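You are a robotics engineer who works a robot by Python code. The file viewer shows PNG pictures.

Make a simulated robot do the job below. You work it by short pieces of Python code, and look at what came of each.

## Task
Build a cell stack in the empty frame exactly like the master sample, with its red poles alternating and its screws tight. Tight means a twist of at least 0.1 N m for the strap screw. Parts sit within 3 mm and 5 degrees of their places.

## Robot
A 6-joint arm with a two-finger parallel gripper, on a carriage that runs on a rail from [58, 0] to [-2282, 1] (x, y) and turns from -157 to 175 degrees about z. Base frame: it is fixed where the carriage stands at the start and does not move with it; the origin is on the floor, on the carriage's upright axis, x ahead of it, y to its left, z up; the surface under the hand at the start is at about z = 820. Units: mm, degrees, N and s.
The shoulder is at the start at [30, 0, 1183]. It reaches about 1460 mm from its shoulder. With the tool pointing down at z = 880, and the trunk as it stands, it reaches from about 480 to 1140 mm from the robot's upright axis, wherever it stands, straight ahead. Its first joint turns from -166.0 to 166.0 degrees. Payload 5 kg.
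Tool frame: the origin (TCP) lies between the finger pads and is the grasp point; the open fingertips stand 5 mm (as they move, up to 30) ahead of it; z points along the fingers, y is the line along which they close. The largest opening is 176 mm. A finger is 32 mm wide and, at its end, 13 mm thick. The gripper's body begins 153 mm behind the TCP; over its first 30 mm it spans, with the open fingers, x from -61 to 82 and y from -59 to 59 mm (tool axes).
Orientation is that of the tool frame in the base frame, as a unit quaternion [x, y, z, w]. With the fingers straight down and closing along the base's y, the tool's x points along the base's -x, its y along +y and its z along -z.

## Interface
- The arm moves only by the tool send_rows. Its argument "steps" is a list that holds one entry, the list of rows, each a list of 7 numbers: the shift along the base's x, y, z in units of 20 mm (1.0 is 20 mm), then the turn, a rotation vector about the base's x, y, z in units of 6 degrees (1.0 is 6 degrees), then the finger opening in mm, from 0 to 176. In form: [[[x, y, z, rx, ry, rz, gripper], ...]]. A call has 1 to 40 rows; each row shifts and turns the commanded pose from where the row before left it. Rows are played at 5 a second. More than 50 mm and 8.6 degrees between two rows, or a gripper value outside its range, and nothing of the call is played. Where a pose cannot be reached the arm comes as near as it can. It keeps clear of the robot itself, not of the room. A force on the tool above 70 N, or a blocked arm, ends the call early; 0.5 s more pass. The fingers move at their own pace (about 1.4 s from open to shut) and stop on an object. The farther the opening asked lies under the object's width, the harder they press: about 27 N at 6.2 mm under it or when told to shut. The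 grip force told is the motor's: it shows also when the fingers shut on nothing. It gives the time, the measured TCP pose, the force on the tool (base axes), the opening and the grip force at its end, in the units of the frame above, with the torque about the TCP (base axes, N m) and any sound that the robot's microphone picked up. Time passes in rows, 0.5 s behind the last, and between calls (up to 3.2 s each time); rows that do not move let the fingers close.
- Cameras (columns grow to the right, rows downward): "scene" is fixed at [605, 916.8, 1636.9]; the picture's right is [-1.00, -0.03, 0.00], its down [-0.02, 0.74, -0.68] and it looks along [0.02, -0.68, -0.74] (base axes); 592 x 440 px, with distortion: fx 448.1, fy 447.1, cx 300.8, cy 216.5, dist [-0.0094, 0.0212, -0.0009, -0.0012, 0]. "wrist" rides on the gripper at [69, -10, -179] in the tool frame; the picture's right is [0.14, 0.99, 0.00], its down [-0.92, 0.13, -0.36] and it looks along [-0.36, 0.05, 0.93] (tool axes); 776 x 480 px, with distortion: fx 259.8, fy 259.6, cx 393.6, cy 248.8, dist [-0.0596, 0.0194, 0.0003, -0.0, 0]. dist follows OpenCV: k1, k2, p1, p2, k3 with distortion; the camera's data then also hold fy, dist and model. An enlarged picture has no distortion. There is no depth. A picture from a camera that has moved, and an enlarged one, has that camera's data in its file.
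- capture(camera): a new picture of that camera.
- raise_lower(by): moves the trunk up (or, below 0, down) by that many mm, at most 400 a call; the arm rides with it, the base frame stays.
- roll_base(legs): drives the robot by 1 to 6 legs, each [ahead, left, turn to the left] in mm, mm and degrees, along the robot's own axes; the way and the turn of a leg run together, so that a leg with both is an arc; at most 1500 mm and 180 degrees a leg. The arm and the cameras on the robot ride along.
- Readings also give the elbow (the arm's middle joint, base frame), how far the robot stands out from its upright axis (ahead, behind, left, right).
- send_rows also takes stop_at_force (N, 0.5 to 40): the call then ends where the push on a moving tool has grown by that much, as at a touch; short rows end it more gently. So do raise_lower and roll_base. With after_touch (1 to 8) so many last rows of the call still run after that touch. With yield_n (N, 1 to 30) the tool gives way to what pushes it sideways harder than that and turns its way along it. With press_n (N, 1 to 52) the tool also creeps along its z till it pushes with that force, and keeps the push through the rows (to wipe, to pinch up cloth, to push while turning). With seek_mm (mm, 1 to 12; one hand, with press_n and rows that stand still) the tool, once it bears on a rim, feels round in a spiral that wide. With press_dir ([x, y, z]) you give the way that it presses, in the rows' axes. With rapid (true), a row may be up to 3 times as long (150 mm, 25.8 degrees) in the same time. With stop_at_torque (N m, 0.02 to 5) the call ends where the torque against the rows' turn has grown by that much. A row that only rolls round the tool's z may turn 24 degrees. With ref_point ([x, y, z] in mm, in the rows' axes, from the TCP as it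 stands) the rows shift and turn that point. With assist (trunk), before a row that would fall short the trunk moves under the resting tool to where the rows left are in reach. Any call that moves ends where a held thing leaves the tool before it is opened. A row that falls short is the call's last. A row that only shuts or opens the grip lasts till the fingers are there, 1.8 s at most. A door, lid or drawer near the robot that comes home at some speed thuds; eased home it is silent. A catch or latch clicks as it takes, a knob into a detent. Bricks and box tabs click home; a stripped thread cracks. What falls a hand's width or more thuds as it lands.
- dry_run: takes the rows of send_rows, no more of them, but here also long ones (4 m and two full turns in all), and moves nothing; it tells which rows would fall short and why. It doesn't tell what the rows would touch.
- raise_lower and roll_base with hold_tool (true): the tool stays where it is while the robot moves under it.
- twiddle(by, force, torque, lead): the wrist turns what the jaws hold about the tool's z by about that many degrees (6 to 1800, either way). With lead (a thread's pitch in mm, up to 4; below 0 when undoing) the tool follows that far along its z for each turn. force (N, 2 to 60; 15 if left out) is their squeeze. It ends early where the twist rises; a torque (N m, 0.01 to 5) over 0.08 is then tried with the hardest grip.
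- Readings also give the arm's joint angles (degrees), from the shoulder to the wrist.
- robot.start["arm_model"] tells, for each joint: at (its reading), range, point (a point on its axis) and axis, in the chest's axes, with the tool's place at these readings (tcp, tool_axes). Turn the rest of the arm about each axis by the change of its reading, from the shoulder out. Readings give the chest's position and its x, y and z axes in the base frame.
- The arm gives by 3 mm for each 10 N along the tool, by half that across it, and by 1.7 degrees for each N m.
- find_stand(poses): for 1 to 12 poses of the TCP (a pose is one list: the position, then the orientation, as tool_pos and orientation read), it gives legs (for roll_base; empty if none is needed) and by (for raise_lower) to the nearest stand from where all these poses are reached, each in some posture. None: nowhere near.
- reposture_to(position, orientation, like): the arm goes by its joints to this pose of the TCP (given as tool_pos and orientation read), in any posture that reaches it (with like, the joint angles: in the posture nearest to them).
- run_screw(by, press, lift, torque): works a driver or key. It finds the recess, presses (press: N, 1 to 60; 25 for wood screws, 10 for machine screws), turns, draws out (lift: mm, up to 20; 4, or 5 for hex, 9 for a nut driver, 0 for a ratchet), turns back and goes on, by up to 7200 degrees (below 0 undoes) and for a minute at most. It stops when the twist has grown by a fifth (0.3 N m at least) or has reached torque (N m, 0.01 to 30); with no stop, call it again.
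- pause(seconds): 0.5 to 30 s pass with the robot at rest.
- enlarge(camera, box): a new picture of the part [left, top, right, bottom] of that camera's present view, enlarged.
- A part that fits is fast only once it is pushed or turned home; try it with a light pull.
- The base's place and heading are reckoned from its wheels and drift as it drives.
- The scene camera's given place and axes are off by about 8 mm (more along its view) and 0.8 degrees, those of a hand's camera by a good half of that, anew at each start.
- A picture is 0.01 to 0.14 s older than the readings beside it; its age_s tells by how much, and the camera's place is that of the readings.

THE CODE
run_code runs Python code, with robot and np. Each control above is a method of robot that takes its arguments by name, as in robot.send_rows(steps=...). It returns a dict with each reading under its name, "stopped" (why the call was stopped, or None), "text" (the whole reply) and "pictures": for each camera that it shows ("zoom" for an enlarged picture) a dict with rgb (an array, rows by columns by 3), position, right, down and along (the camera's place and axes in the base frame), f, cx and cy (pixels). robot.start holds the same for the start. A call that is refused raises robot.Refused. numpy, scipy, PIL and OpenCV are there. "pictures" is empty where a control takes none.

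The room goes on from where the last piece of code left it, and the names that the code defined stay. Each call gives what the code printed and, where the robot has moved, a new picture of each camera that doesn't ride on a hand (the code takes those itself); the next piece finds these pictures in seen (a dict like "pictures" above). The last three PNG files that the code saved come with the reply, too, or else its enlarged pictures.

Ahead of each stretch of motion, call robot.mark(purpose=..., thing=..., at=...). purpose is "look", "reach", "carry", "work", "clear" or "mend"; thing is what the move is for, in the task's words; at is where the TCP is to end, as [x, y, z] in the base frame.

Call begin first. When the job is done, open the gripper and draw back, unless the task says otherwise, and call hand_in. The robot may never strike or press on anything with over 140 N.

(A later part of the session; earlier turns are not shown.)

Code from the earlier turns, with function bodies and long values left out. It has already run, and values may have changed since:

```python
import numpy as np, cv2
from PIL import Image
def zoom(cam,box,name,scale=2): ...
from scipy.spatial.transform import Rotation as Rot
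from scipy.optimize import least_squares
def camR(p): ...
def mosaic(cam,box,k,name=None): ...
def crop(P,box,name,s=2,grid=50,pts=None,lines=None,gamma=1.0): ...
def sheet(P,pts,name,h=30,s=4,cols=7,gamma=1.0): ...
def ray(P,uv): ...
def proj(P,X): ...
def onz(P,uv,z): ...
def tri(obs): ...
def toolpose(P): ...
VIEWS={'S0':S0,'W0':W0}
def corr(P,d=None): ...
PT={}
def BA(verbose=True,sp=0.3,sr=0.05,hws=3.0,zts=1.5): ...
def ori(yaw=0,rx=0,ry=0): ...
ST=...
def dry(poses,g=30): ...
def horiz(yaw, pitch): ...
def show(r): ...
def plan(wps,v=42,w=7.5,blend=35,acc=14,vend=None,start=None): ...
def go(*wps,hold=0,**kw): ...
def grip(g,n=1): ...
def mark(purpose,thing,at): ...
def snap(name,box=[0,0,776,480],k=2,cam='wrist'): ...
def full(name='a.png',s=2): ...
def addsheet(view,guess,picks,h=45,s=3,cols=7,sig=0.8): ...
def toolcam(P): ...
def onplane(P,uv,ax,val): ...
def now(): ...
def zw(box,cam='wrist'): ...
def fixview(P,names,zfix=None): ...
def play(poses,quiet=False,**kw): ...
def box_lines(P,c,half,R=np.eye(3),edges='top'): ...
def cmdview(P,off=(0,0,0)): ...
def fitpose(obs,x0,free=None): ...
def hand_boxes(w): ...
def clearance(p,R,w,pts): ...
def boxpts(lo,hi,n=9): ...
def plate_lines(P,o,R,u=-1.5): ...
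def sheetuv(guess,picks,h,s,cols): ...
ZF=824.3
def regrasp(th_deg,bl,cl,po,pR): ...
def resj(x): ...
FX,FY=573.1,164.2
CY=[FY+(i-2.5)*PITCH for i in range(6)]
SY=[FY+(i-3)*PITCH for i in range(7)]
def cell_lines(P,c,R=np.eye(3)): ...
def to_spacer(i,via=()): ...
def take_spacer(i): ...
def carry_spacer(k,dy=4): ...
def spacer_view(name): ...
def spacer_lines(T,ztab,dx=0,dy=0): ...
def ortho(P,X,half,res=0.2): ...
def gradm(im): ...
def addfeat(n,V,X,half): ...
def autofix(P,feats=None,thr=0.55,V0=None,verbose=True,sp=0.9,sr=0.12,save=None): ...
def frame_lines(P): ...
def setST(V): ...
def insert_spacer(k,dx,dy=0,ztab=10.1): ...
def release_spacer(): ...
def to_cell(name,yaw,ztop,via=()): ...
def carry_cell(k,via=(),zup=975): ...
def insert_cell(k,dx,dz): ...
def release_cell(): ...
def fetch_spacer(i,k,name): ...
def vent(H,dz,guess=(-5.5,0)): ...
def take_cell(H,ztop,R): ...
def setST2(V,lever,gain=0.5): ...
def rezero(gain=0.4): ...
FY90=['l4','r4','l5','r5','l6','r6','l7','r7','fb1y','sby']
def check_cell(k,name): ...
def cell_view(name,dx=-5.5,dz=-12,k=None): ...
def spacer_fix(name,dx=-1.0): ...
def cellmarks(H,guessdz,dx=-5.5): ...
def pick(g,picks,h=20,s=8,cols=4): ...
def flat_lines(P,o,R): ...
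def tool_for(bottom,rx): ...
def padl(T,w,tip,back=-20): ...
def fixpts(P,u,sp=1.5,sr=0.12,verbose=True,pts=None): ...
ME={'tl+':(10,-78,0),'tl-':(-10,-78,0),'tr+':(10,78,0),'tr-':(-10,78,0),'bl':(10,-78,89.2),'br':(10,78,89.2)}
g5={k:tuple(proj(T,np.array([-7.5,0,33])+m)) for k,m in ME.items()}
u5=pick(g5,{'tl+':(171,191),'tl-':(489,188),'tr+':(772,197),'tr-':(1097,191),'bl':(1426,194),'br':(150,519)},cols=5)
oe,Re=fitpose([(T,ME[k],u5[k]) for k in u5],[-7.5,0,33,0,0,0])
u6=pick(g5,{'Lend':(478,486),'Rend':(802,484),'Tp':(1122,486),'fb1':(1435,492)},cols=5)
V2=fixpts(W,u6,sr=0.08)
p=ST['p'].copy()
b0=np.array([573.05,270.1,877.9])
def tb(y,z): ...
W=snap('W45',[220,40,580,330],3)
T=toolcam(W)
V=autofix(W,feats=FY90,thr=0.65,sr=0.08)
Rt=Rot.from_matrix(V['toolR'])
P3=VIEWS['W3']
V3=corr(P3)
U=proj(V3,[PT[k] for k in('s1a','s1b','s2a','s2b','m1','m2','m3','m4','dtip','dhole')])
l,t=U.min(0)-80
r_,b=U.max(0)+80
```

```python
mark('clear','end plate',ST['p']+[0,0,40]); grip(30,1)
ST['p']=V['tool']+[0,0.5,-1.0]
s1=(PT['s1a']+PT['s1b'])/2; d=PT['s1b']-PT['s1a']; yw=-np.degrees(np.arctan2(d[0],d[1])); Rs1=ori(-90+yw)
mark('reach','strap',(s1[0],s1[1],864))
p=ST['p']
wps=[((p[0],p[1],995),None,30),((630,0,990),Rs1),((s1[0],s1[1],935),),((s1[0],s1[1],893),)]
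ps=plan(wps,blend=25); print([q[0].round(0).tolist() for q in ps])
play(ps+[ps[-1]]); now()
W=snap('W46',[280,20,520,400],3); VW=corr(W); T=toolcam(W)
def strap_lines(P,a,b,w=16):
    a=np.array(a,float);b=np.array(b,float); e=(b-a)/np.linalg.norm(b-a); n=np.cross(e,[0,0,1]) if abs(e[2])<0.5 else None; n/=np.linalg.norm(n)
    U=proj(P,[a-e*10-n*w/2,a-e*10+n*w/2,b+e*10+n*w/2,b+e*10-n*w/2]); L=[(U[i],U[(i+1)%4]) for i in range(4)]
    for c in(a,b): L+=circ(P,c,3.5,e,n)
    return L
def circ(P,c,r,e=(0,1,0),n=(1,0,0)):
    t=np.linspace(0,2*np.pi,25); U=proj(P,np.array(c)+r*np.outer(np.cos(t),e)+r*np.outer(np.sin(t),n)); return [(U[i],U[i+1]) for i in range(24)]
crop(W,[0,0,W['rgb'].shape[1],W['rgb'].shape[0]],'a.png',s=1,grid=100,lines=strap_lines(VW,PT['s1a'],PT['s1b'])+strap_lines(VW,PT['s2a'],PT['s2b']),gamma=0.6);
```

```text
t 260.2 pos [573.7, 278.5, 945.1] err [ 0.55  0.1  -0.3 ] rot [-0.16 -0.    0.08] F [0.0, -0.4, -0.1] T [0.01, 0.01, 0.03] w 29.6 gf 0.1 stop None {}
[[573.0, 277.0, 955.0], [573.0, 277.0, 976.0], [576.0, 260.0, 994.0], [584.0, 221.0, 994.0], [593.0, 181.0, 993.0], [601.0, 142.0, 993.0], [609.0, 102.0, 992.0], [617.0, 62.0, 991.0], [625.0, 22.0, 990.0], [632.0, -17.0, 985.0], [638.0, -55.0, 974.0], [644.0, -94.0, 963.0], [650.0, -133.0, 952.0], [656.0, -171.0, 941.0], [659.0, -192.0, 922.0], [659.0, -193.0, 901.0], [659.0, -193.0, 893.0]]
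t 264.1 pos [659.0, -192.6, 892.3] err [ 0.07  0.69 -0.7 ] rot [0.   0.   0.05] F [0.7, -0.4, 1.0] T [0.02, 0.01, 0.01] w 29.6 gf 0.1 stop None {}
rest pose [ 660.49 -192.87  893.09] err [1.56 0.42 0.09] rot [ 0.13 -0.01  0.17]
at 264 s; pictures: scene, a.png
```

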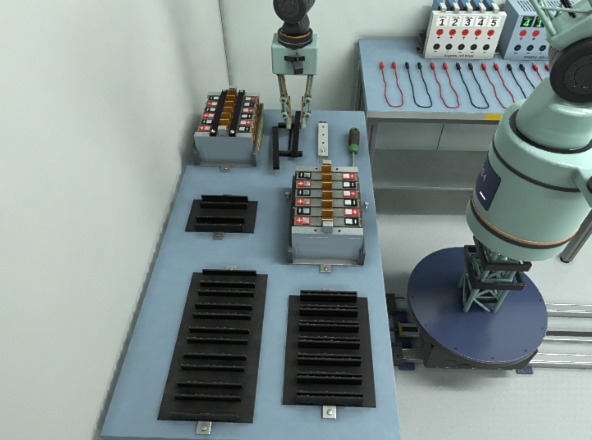

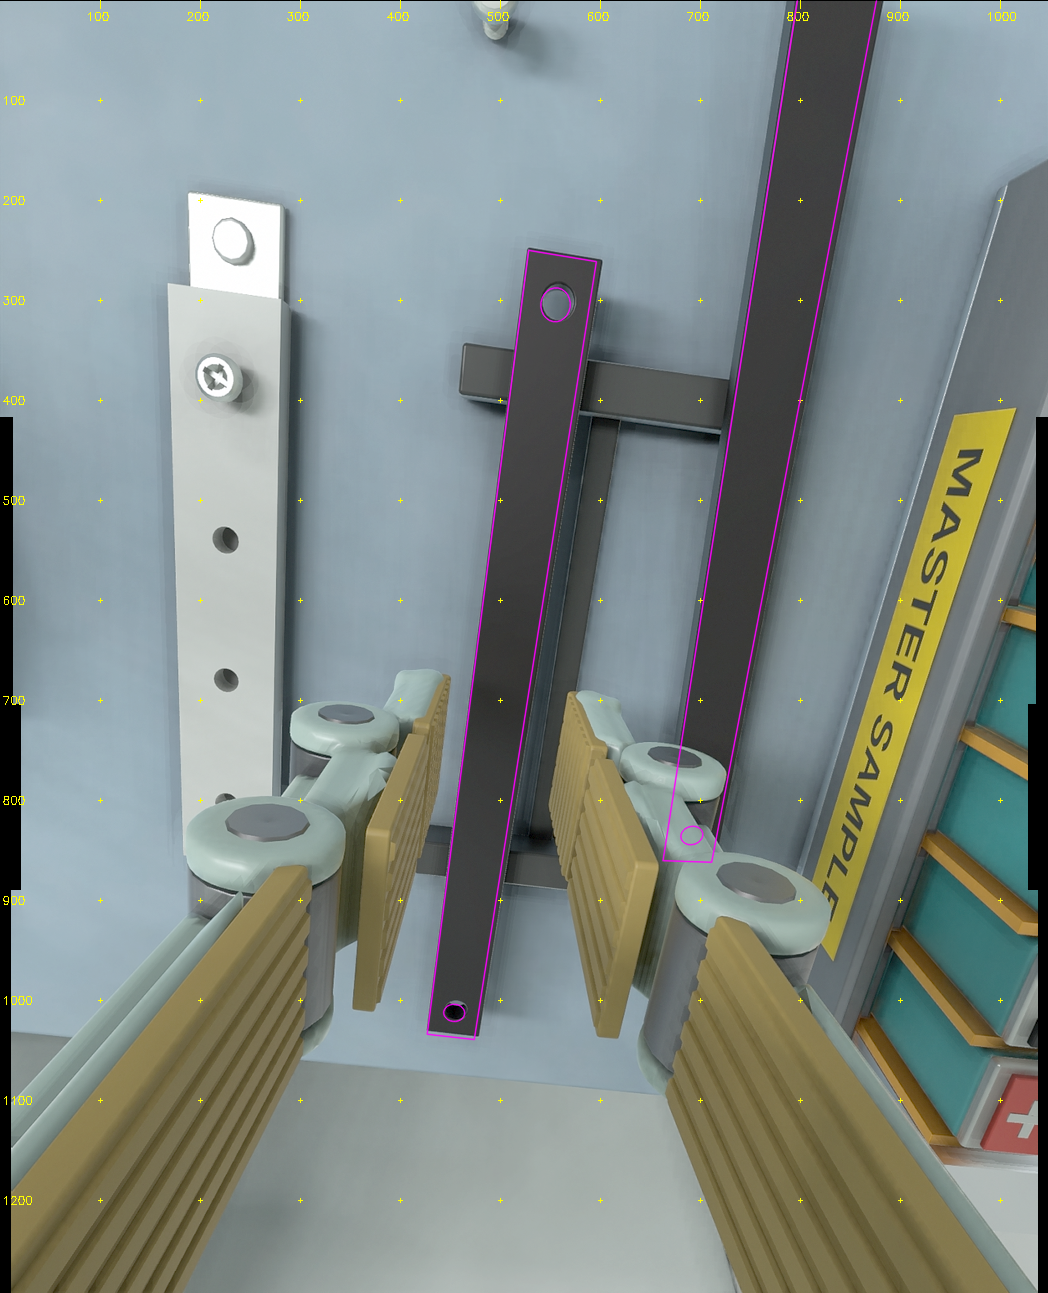

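```python
go((ST['p']+[-1.1,0,-28.8],None,28),v=20,vend=7,stop_at_force=6)
grip(5,2); now()
W=snap('W47',[300,20,480,380],4)
mark('carry','strap',(FX-35,163.8,944.5))
p=ST['p']
wps=[((p[0],p[1],905),),((610,-130,975),),((FX-37,0,985),ori(-90)),((FX-37,163.8,985),),((FX-37,163.8,974),)]
ps=plan(wps,v=32,acc=7,blend=20); print([q[0].round(0).tolist() for q in ps])
r=play(ps+[ps[-1]]*2); now()
W=snap('W48',[260,20,540,400],4); VW=corr(W); T=toolcam(W)
crop(W,[0,0,W['rgb'].shape[1],W['rgb'].shape[0]],'a.png',s=0.85,grid=100,gamma=0.7);
```

```text
t 265.9 pos [657.5, -192.6, 863.2] err [-0.33  0.69 -1.  ] rot [0.   0.   0.05] F [-1.1, -0.9, 0.3] T [-0.01, -0.04, -0.03] w 27.5 gf 0.1 stop None {}
t 266.9 pos [658.0, -192.7, 863.0] err [ 0.17  0.59 -1.2 ] rot [-0.16  0.    0.05] F [-0.3, 0.4, 0.2] T [-0.01, 0.0, -0.03] w 18.2 gf 26.6 stop None {}
rest pose [ 657.73 -192.34  863.41] err [-0.1   0.95 -0.79] rot [0.11 0.03 0.14]
[[658.0, -193.0, 868.0], [658.0, -193.0, 879.0], [657.0, -192.0, 895.0], [651.0, -184.0, 914.0], [638.0, -167.0, 934.0], [624.0, -149.0, 954.0], [610.0, -130.0, 972.0], [596.0, -105.0, 977.0], [581.0, -79.0, 979.0], [566.0, -53.0, 981.0], [551.0, -27.0, 983.0], [539.0, 0.0, 985.0], [536.0, 29.0, 985.0], [536.0, 59.0, 985.0], [536.0, 89.0, 985.0], [536.0, 120.0, 985.0], [536.0, 143.0, 985.0], [536.0, 160.0, 985.0], [536.0, 164.0, 978.0], [536.0, 164.0, 974.0]]
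t 271.3 pos [536.7, 164.1, 973.4] err [ 0.6  0.3 -0.6] rot [ 0.24  0.08 -0.32] F [-0.6, -0.4, -1.2] T [-0.07, -0.05, -0.01] w 18.2 gf 26.9 stop None {}
rest pose [535.55 163.49 974.12] err [-0.55 -0.31  0.12] rot [ 0.25  0.11 -0.25]
at 271 s; pictures: scene, a.png
```

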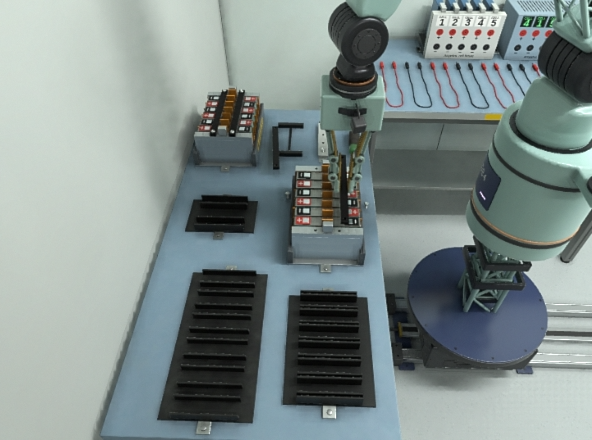

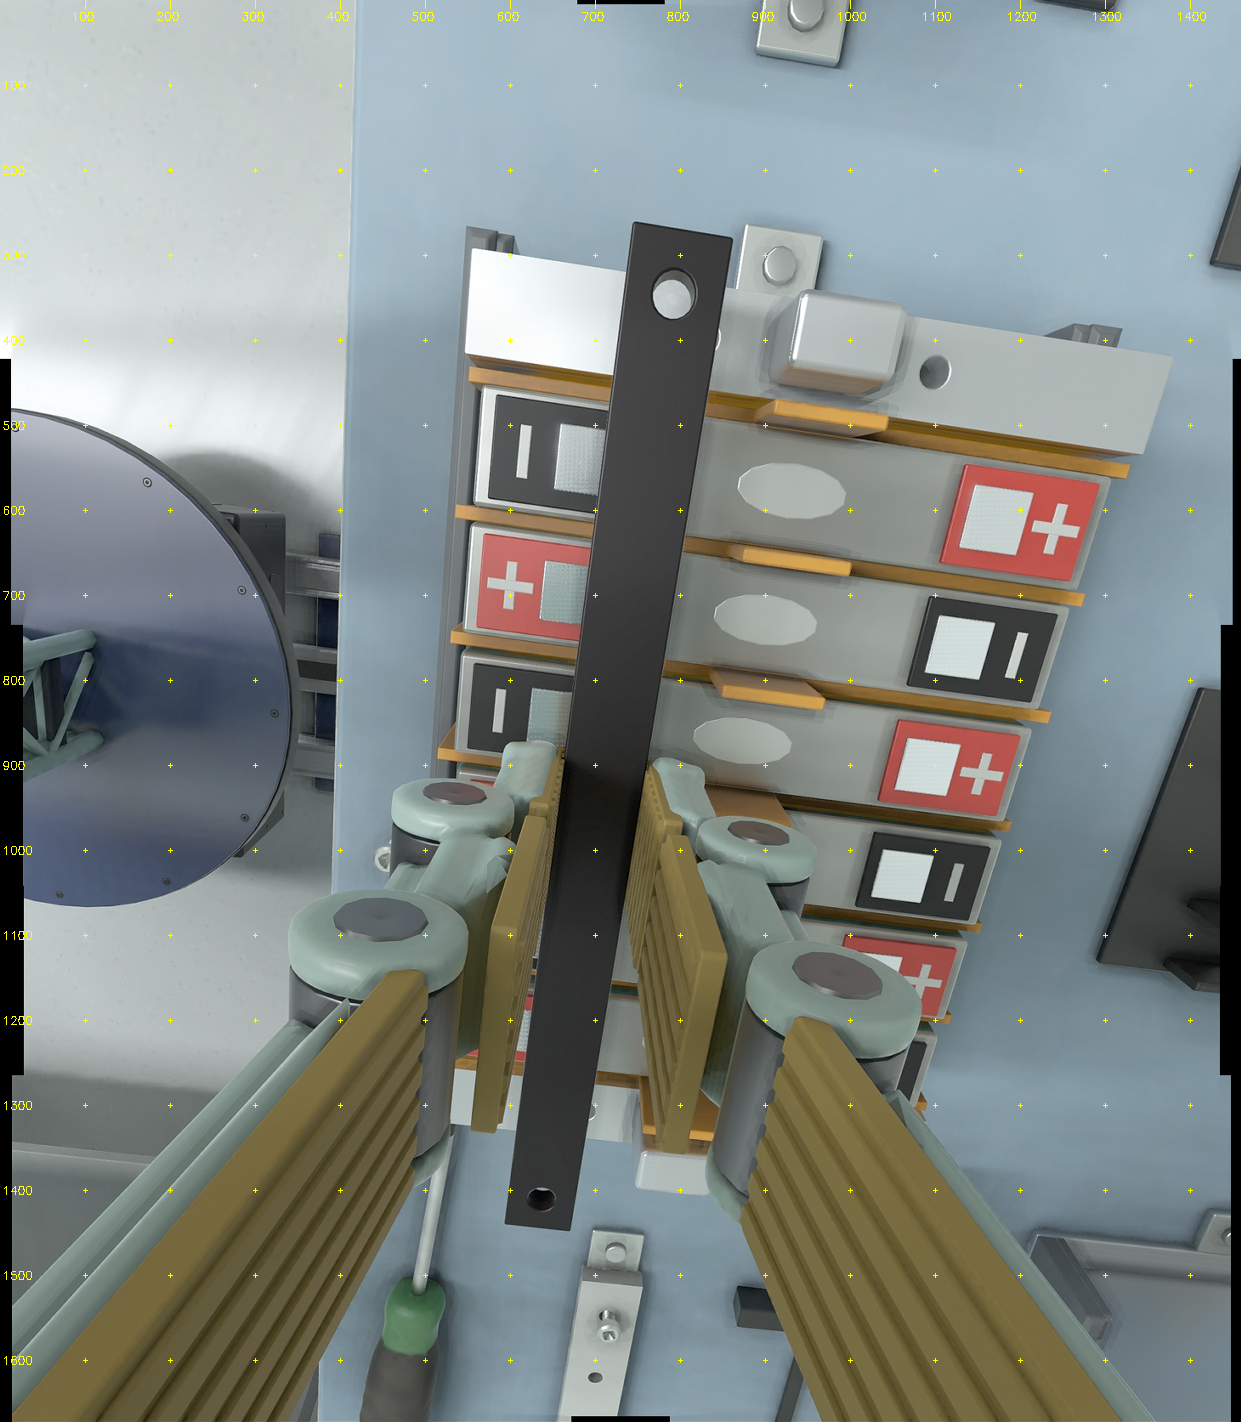

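```python
print(ST['last'].get('mean force'))
sc=1/0.85
g6={'sA':(634,222),'sB':(733,238),'sC':(570,1230),'sD':(505,1224),'hb':(675,293),'ha':(541,1200),
    'e2l+':(473,248),'e2l-':(466,353),'e2r+':(1172,358),'e2r-':(1144,453),'e2h':(935,372),'fb1':(779,265),'fb0':(616,1252),'kh4':(595,1377),'e1o':(600,1138)}
g6={k:(a*sc,b*sc) for k,(a,b) in g6.items()}
sheet(W,g6,'a.png',h=36,s=5,cols=5,gamma=0.6)
```

```text
[-0.49, 0.02, -1.14]
at 271 s; pictures: a.png
```

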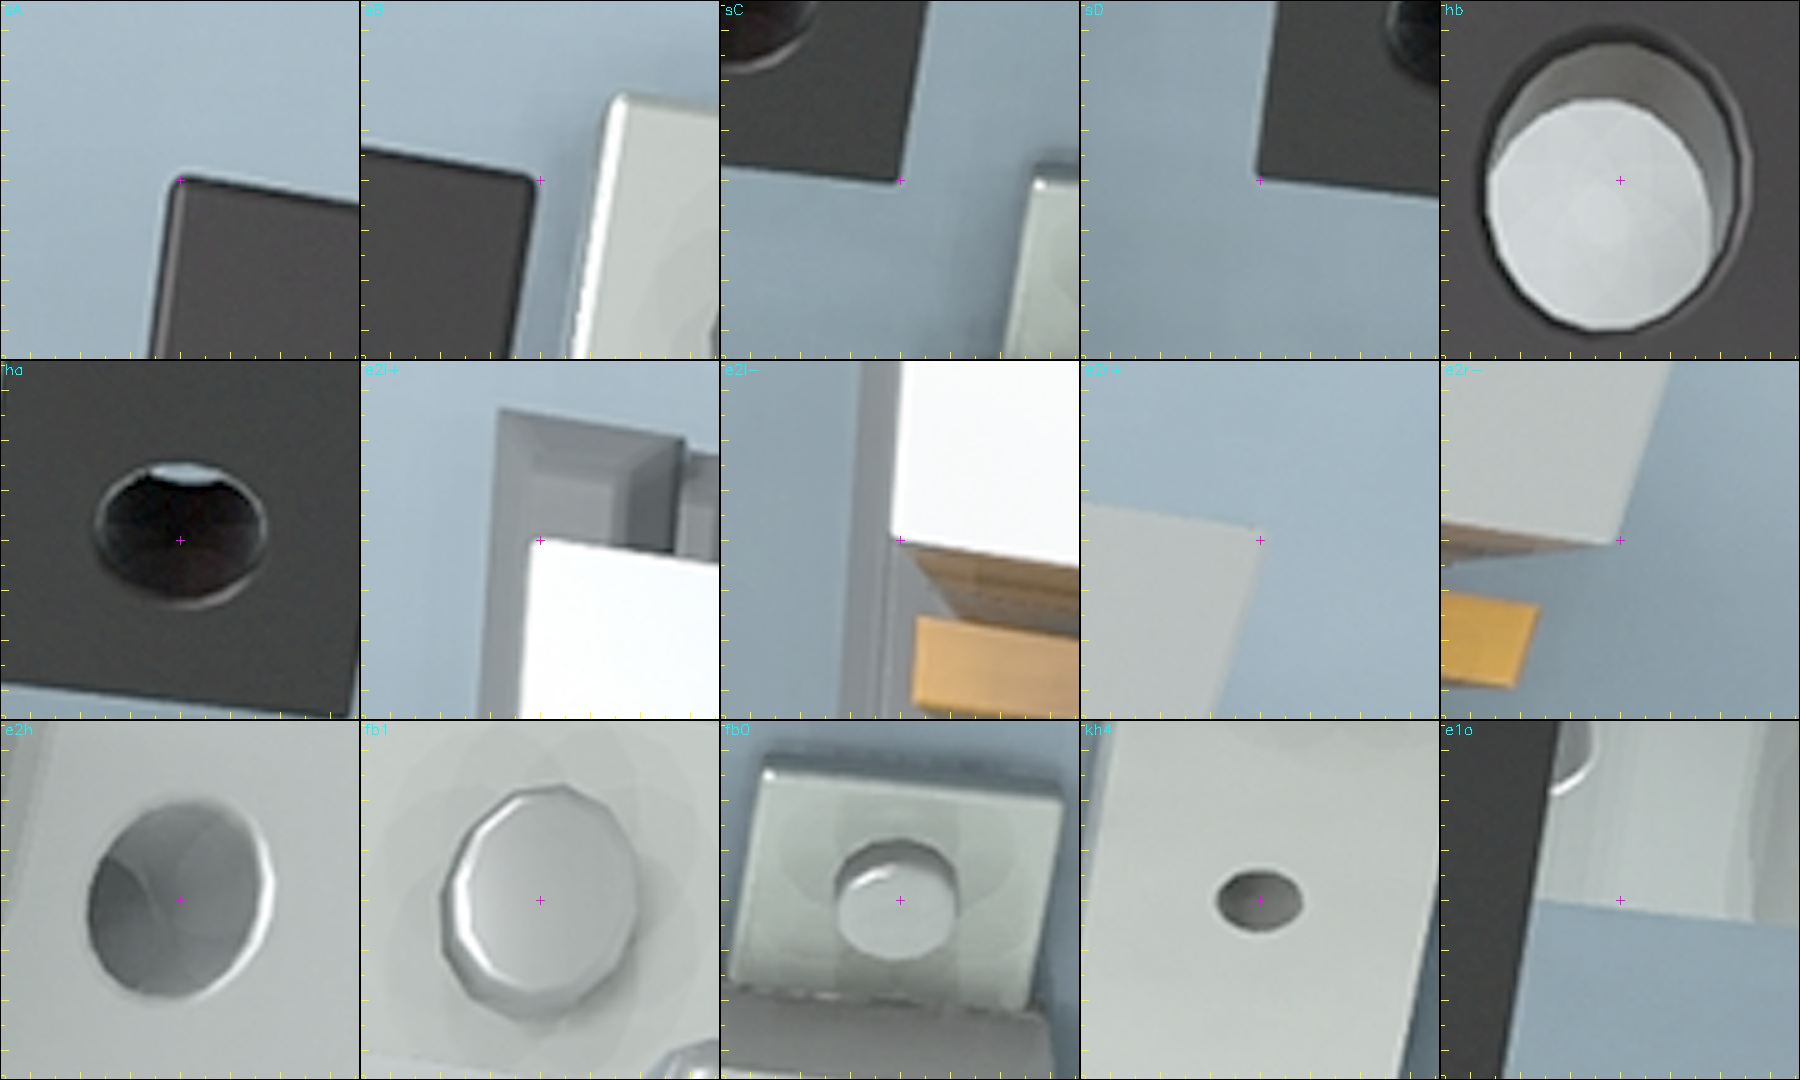

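```python
u=pick(g6,{'sA':(171,173),'sB':(540,175),'sC':(899,184),'sD':(1254,178),'hb':(1615,182),'ha':(181,535),'e2l+':(531,536),'e2l-':(891,538),'e2r+':(1265,529),'e2r-':(1612,546),'e2h':(181,898),'fb1':(546,890),'fb0':(897,912),'kh4':(1259,901),'e1o':(1620,906)},h=36,s=5,cols=5)
u['kh3']=u['kh4']
V=fixpts(W,{k:u[k] for k in('fb1','fb0','kh3')},sp=0.8,sr=0.07)
for k in('e2l+','e2l-','e2r+','e2r-','e2h','e1o'): print(k,onz(V,u[k],913.5))
print('e1 hole edge',onz(V,pick(g6,{'e1o':(1594,735)},h=36,s=5,cols=5)['e1o'],913.5))
def fitstrap(P,u,z0,L0=None):
    def pts(x):
        o=x[:3]; R=Rot.from_rotvec(np.radians([0,x[3],x[4]])); hl,e,w=x[5],x[6],x[7]
        Mx={'hb':(hl,0,0),'ha':(-hl,0,0),'sA':(hl+e,-w,0),'sB':(hl+e,w,0),'sC':(-hl-e,w,0),'sD':(-hl-e,-w,0)}
        return {k:o+R.apply(m) for k,m in Mx.items()}
    s=least_squares(lambda x:np.r_[np.ravel([proj(P,q)-u[k] for k,q in pts(x).items() if k in u])/0.5,(x[5]-103.68)/0.05,(x[7]-9)/0.05],[0,0,z0,0,0,103.7,10,9])
    print('res',np.round(s.fun*0.5,1),'x',s.x); return pts(s.x),s.x
SP,sx=fitstrap(T,u,23)
Rt=Rot.from_matrix(V['toolR'])
for k in('ha','hb'): print(k,V['tool']+Rt.apply(SP[k]))
# ortho picture of the stack top
def orthoimg(P,x0,x1,y0,y1,z,res=0.2):
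    XX,YY=np.meshgrid(np.arange(x0,x1,res),np.arange(y1,y0,-res)); U=proj(P,np.c_[XX.ravel(),YY.ravel(),np.full(XX.size,z)]).astype(np.float32)
    im=cv2.remap(P['rgb'],U[:,0].reshape(XX.shape),U[:,1].reshape(XX.shape),cv2.INTER_CUBIC); return np.ascontiguousarray(im)
def gridimg(im,x0,y1,res,xs=(),ys=(),lab=True):
    for x in xs:
        X=int(round((x-x0)/res*16)); cv2.line(im,(X,0),(X,im.shape[0]*16),(255,0,255),1,cv2.LINE_AA,4)
        if lab: cv2.putText(im,'%.0f'%x,(X//16+2,12),0,0.4,(255,255,0),1)
    for y in ys:
        Y=int(round((y1-y)/res*16)); cv2.line(im,(0,Y),(im.shape[1]*16,Y),(255,0,255),1,cv2.LINE_AA,4)
        if lab: cv2.putText(im,'%.0f'%y,(2,Y//16-2),0,0.4,(255,255,0),1)
    return im
a=gridimg(orthoimg(V,550,600,180,285,934.0,0.1),550,285,0.1,xs=(FX-12,FX+12),ys=SY[4:])
b=gridimg(orthoimg(V,595,655,180,285,914.9,0.1),595,285,0.1,xs=(FX+35,FX+40,FX+45,FX+74),ys=CY[4:])
Image.fromarray(np.hstack([a,b])).save('a.png')
```

```text
res [  -0.3    0.3   27.9 -232.    -0.9    1.2]
true [537.08 164.75 973.19] err [ 0.98  0.95 -0.81] rot [ 0.2   0.09 -0.22]
e2l+ [495.46 278.02 913.5 ]
e2l- [495.52 258.24 913.5 ]
e2r+ [649.97 278.17 913.5 ]
e2r- [650.35 258.41 913.5 ]
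e2h [599.02 268.32 913.5 ]
e1o [553.33  51.75 913.5 ]
e1 hole edge [550.56  62.28 913.5 ]
res [-0.5 -0.1 -0.  -0.3  0.  -0.1  0.4  0.3  0.4  0.2 -0.3  0.1  0.1 -0.6] x [ -0.68   0.    22.48  -0.11   0.07 103.69   9.74   8.94]
ha [536.51  60.47 950.54]
hb [537.58 267.83 950.87]
at 271 s; pictures: a.png
```

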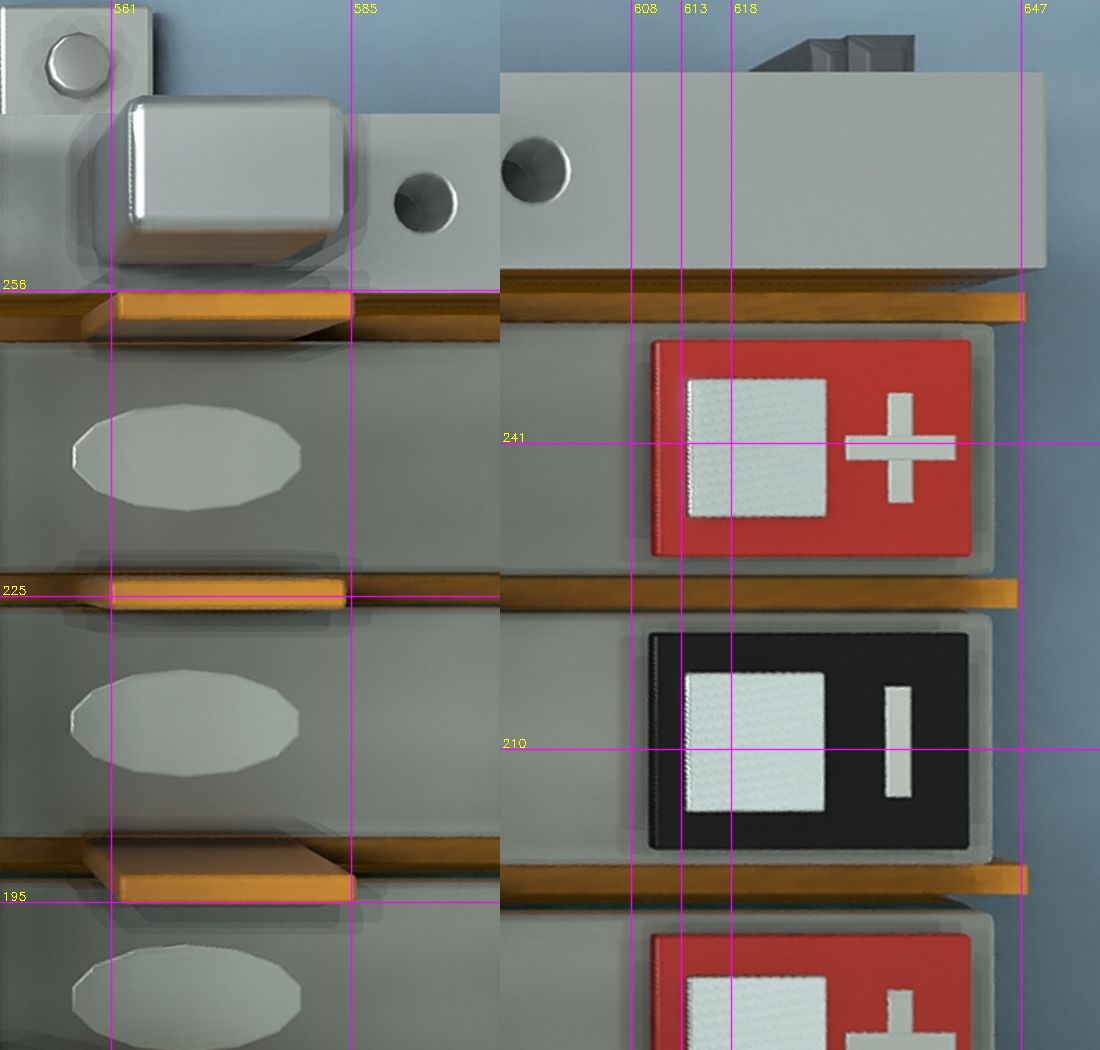

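```python
u['kb']=u['fb0']
def fix2(P,u,known,ep=None,sp=1.0,sr=0.08):
    Q=corr(P); R0,t0=toolpose(P)
    def mk(e):
        dR=Rot.from_rotvec(np.radians(e[3:6])).as_matrix(); V=dict(Q); V['position']=t0+dR@(Q['position']-t0)+e[:3]
        for k in('right','down','along'): V[k]=dR@Q[k]
        return V
    def res(e):
        V=mk(e); r=[proj(V,PT[n])-u[n] for n in known]
        if ep:
            Rz=Rot.from_euler('z',e[8],degrees=True)
            r+=[proj(V,np.array([e[6],e[7],913.5])+Rz.apply(m))-u[k] for k,m in ep.items()]
        return np.r_[np.ravel(r)/0.7,e[:3]/sp,e[3:6]/sr]
    s=least_squares(res,np.r_[np.zeros(6),573,268,0],loss='soft_l1',f_scale=2); V=mk(s.x); V['tool']=t0+s.x[:3]; V['toolR']=Rot.from_rotvec(np.radians(s.x[3:6])).as_matrix()@R0
    print('res',np.round(s.fun*0.7,1)[:-6],'ep',s.x[6:]); print('true',V['tool'],'err',V['tool']-ST['p'],'rot',(Rot.from_matrix(V['toolR'])*ST['R'].inv()).as_rotvec(degrees=True)); return V
V=fix2(W,u,['fb1','kb','kh3'],{'e2l+':(-77.9,10,0),'e2l-':(-77.9,-10,0),'e2r+':(77.9,10,0),'e2r-':(77.9,-10,0),'e2h':(26,0,0)})
for k in('e2l+','e2l-','e2r+','e2r-','e2h','e1o'): print(k,onz(V,u[k],913.5))
print('e1 hole edge',onz(V,pick(g6,{'e1o':(1594,735)},h=36,s=5,cols=5)['e1o'],913.5))
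Rt=Rot.from_matrix(V['toolR'])
for k in('ha','hb'): print(k,V['tool']+Rt.apply(SP[k]))
a=gridimg(orthoimg(V,550,600,180,285,934.0,0.1),550,285,0.1,xs=(FX-12,FX+12),ys=SY[4:])
b=gridimg(orthoimg(V,595,655,180,285,914.9,0.1),595,285,0.1,xs=(FX+35,FX+40,FX+45,FX+74),ys=CY[4:])
c_=gridimg(orthoimg(V,515,585,30,135,913.5,0.1),515,135,0.1,xs=(FX-26,),ys=(50,60,70))
Image.fromarray(np.hstack([a,b,c_])).save('a.png')
```

```text
res [ 0.  -0.   0.3  0.4 -0.1 -0.6  0.3 -0.3  0.   0.2  1.5 -0.2 -0.3  0.1 -1.6  0.2] ep [572.86 267.83   0.08]
true [536.71 163.96 974.39] err [0.61 0.16 0.39] rot [ 0.33  0.06 -0.22]
e2l+ [494.9  277.68 913.5 ]
e2l- [494.97 257.76 913.5 ]
e2r+ [650.47 277.86 913.5 ]
e2r- [650.83 257.95 913.5 ]
e2h [599.15 267.93 913.5 ]
e1o [553.1   50.34 913.5 ]
e1 hole edge [550.33  60.9  913.5 ]
ha [536.16  59.73 951.49]
hb [537.22 267.1  952.31]
at 271 s; pictures: a.png
```

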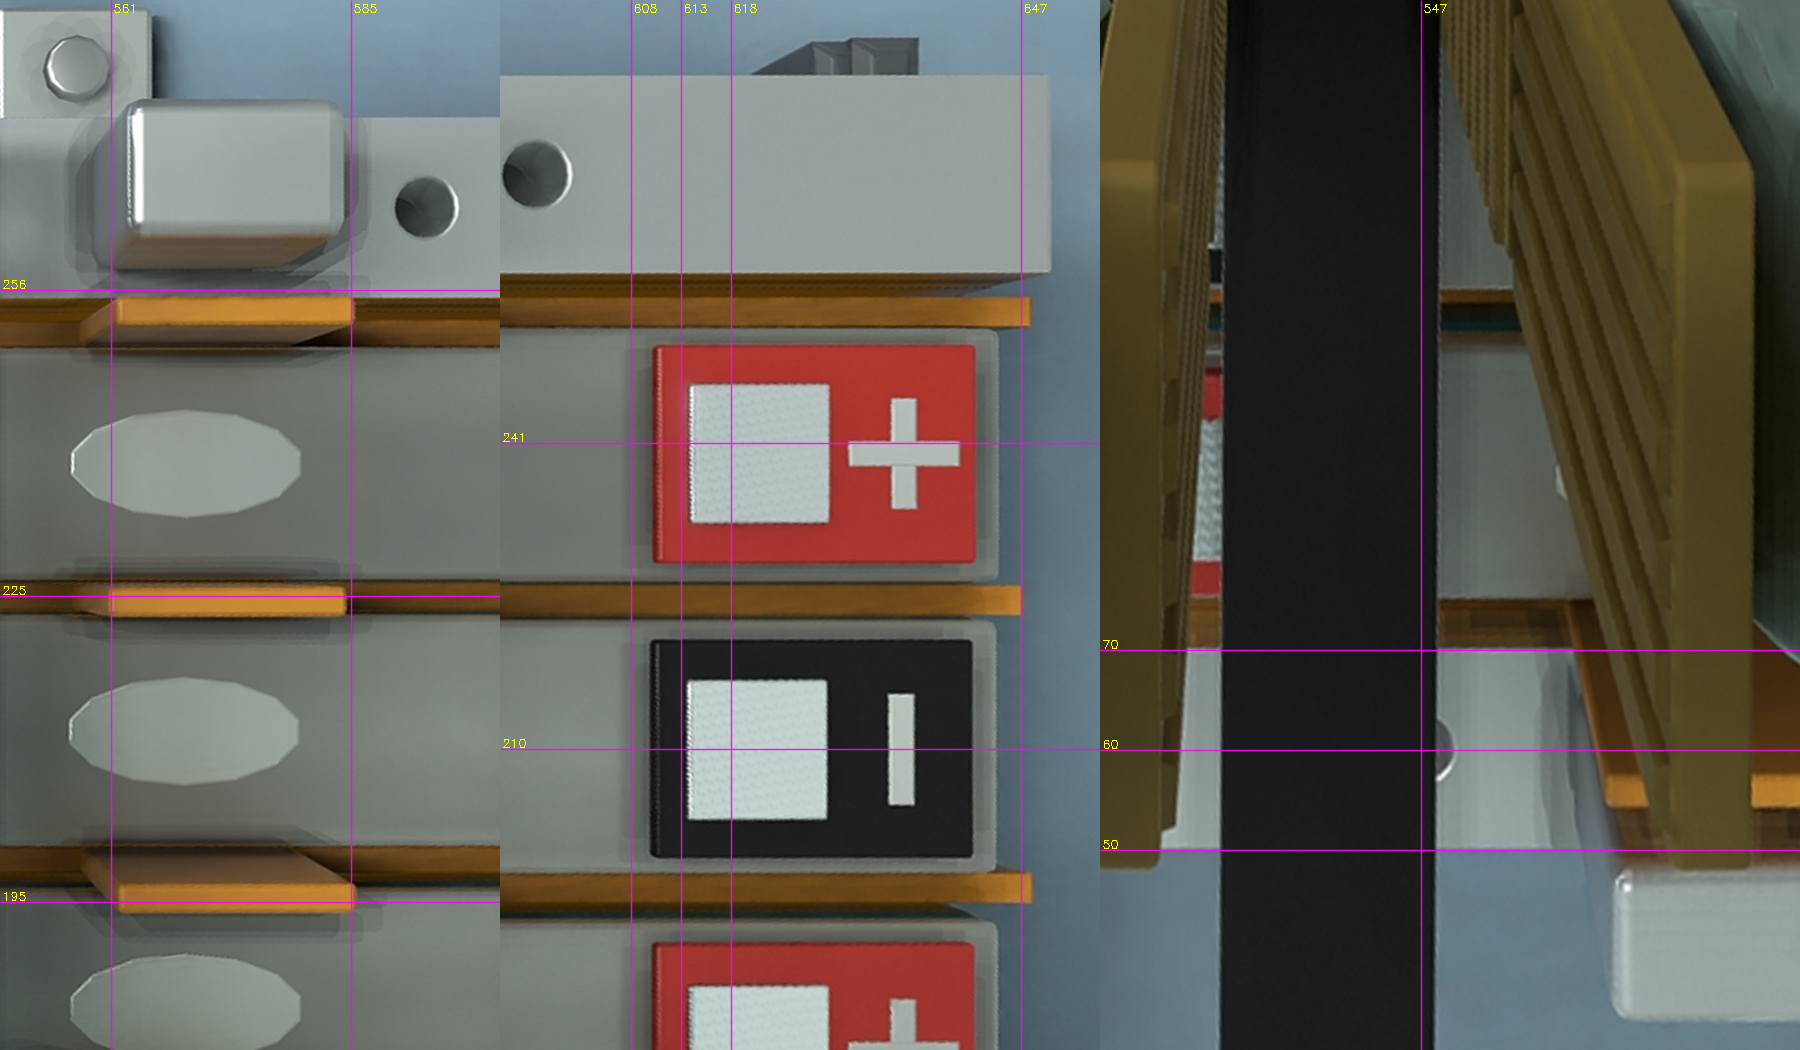

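```python
p=ST['p'].copy(); t0=V['tool'].copy()
mark('carry','strap',(536.8,164.6,945))
r=go((p+[0.1,0.6,944.0-t0[2]],),v=7,vend=2.5,stop_at_force=3,hold=1); now(); print('true z approx',t0[2]+ST['p'][2]-p[2], ST['last'].get('mean force'))
W=snap('W49',[260,0,540,420],4); VW=corr(W); T=toolcam(W)
crop(W,[0,0,W['rgb'].shape[1],W['rgb'].shape[0]],'a.png',s=0.85,grid=100,gamma=0.7,lines=strap_lines(T,SP['ha'],SP['hb'],18) if False else None);
```

```text
STOPPED: stopped in row 5: the force on the tool changed by as much as was asked; the commanded pose now lies on the row's line, as far along as the tool got
t 273.1 pos [538.5, 164.5, 951.3] err [2.33 0.25 0.01] rot [ 0.24  0.08 -0.16] F [0.7, 0.3, 0.4] T [-0.01, -0.01, -0.02] w 18.2 gf 26.6 stop stopped in row 5: the force on the tool changed by as much as was asked; the commanded pose now lies on the row's line, as far along as the tool got {}
rest pose [537.62 165.32 952.02] err [1.44 1.08 0.73] rot [ 0.33  0.19 -0.24]
true z approx 951.6781804141849 None
at 273 s; pictures: scene, a.png
```

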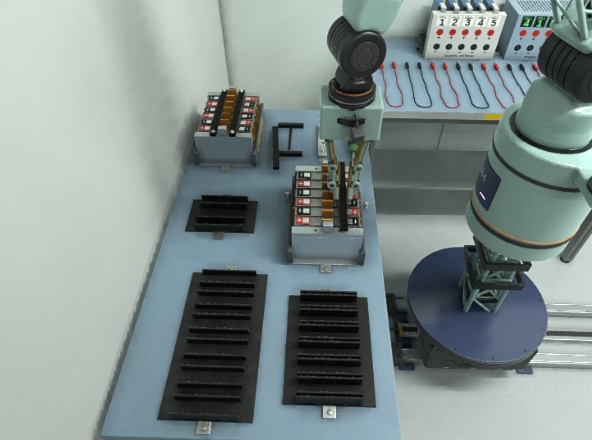

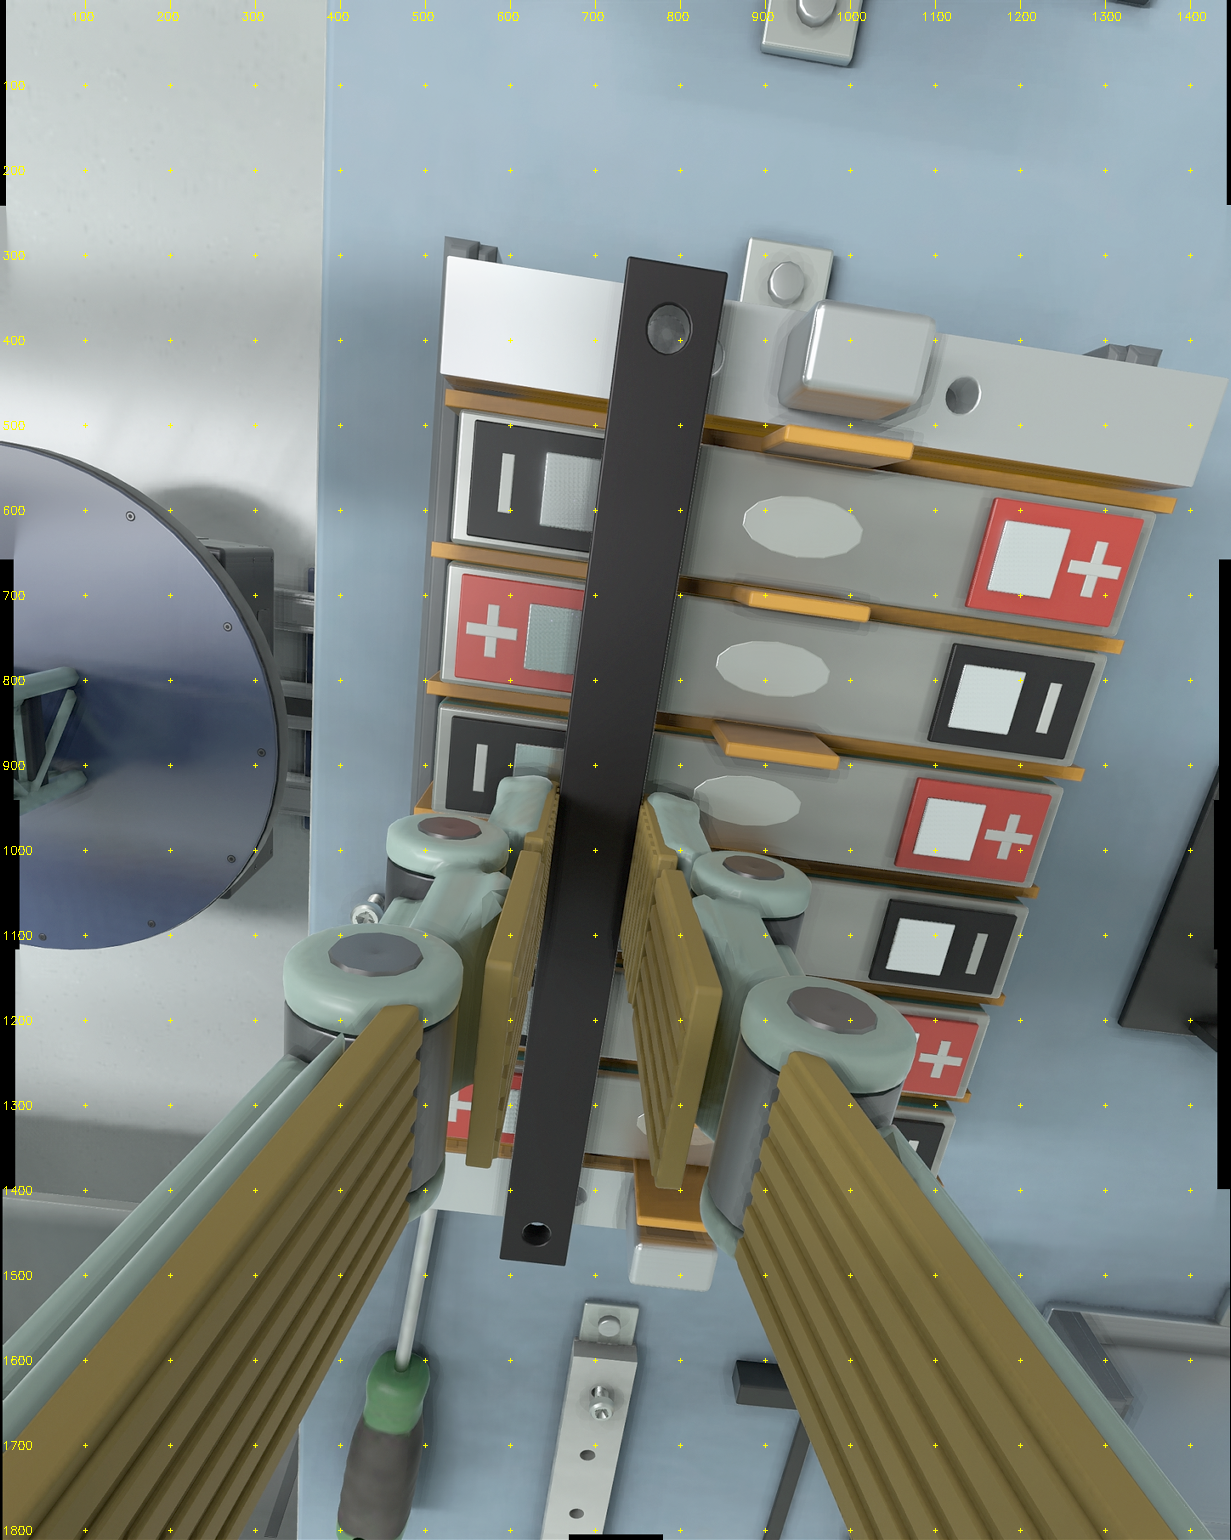

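```python
print(ST['last']['text'])
g7={'sA':(628,257),'sB':(728,273),'sC':(565,1265),'sD':(500,1258),'hb':(670,329),'ha':(536,1234),
    'e2l+':(447,256),'e2l-':(441,372),'e2r+':(1227,378),'e2r-':(1193,485),'e2h':(964,395),'fb1':(786,282),'kb':(609,1326),'kh3':(587,1455),'kh2':(576,1513)}
g7={k:(a*sc,b*sc) for k,(a,b) in g7.items()}
sheet(W,g7,'a.png',h=36,s=5,cols=5,gamma=0.6)
S=mosaic('scene',[315,150,375,240],6); crop(S,[0,0,S['rgb'].shape[1],S['rgb'].shape[0]],'b.png',s=2,grid=0,gamma=0.7);
```

```text
clock: 273.1
tool_pos: [538.5, 164.5, 951.3]
orientation: [0.708, 0.706, 0.001, -0.002]
force: [0.7, 0.3, 0.4]
torque: [-0.01, -0.01, -0.02]
width: 18.2
gripper_force: 26.6
joint angles: [-17.9, 29.8, 0.0, 134.3, 1.1, 16.0, 107.1]
elbow: [374.4, 112.1, 1724.5]
joints allow a turn about the tool's z of: [60.0, -280.0]
trunk travel left (down, up): [-150.0, 200.0]
robot x, y, heading: [2.1, -0.9, -0.1]
stands out: [602.0, 2512.0, 341.0, 247.0]
chest position: [-0.4, 0.9, 1183.5]
chest axes: [[1.0, 0.0, 0.0001], [0.0, 1.0, 0.0], [-0.0001, 0.0, 1.0]]
stopped in row 5: the force on the tool changed by as much as was asked; the commanded pose now lies on the row's line, as far along as the tool got
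at 273 s; pictures: a.png, b.png
```

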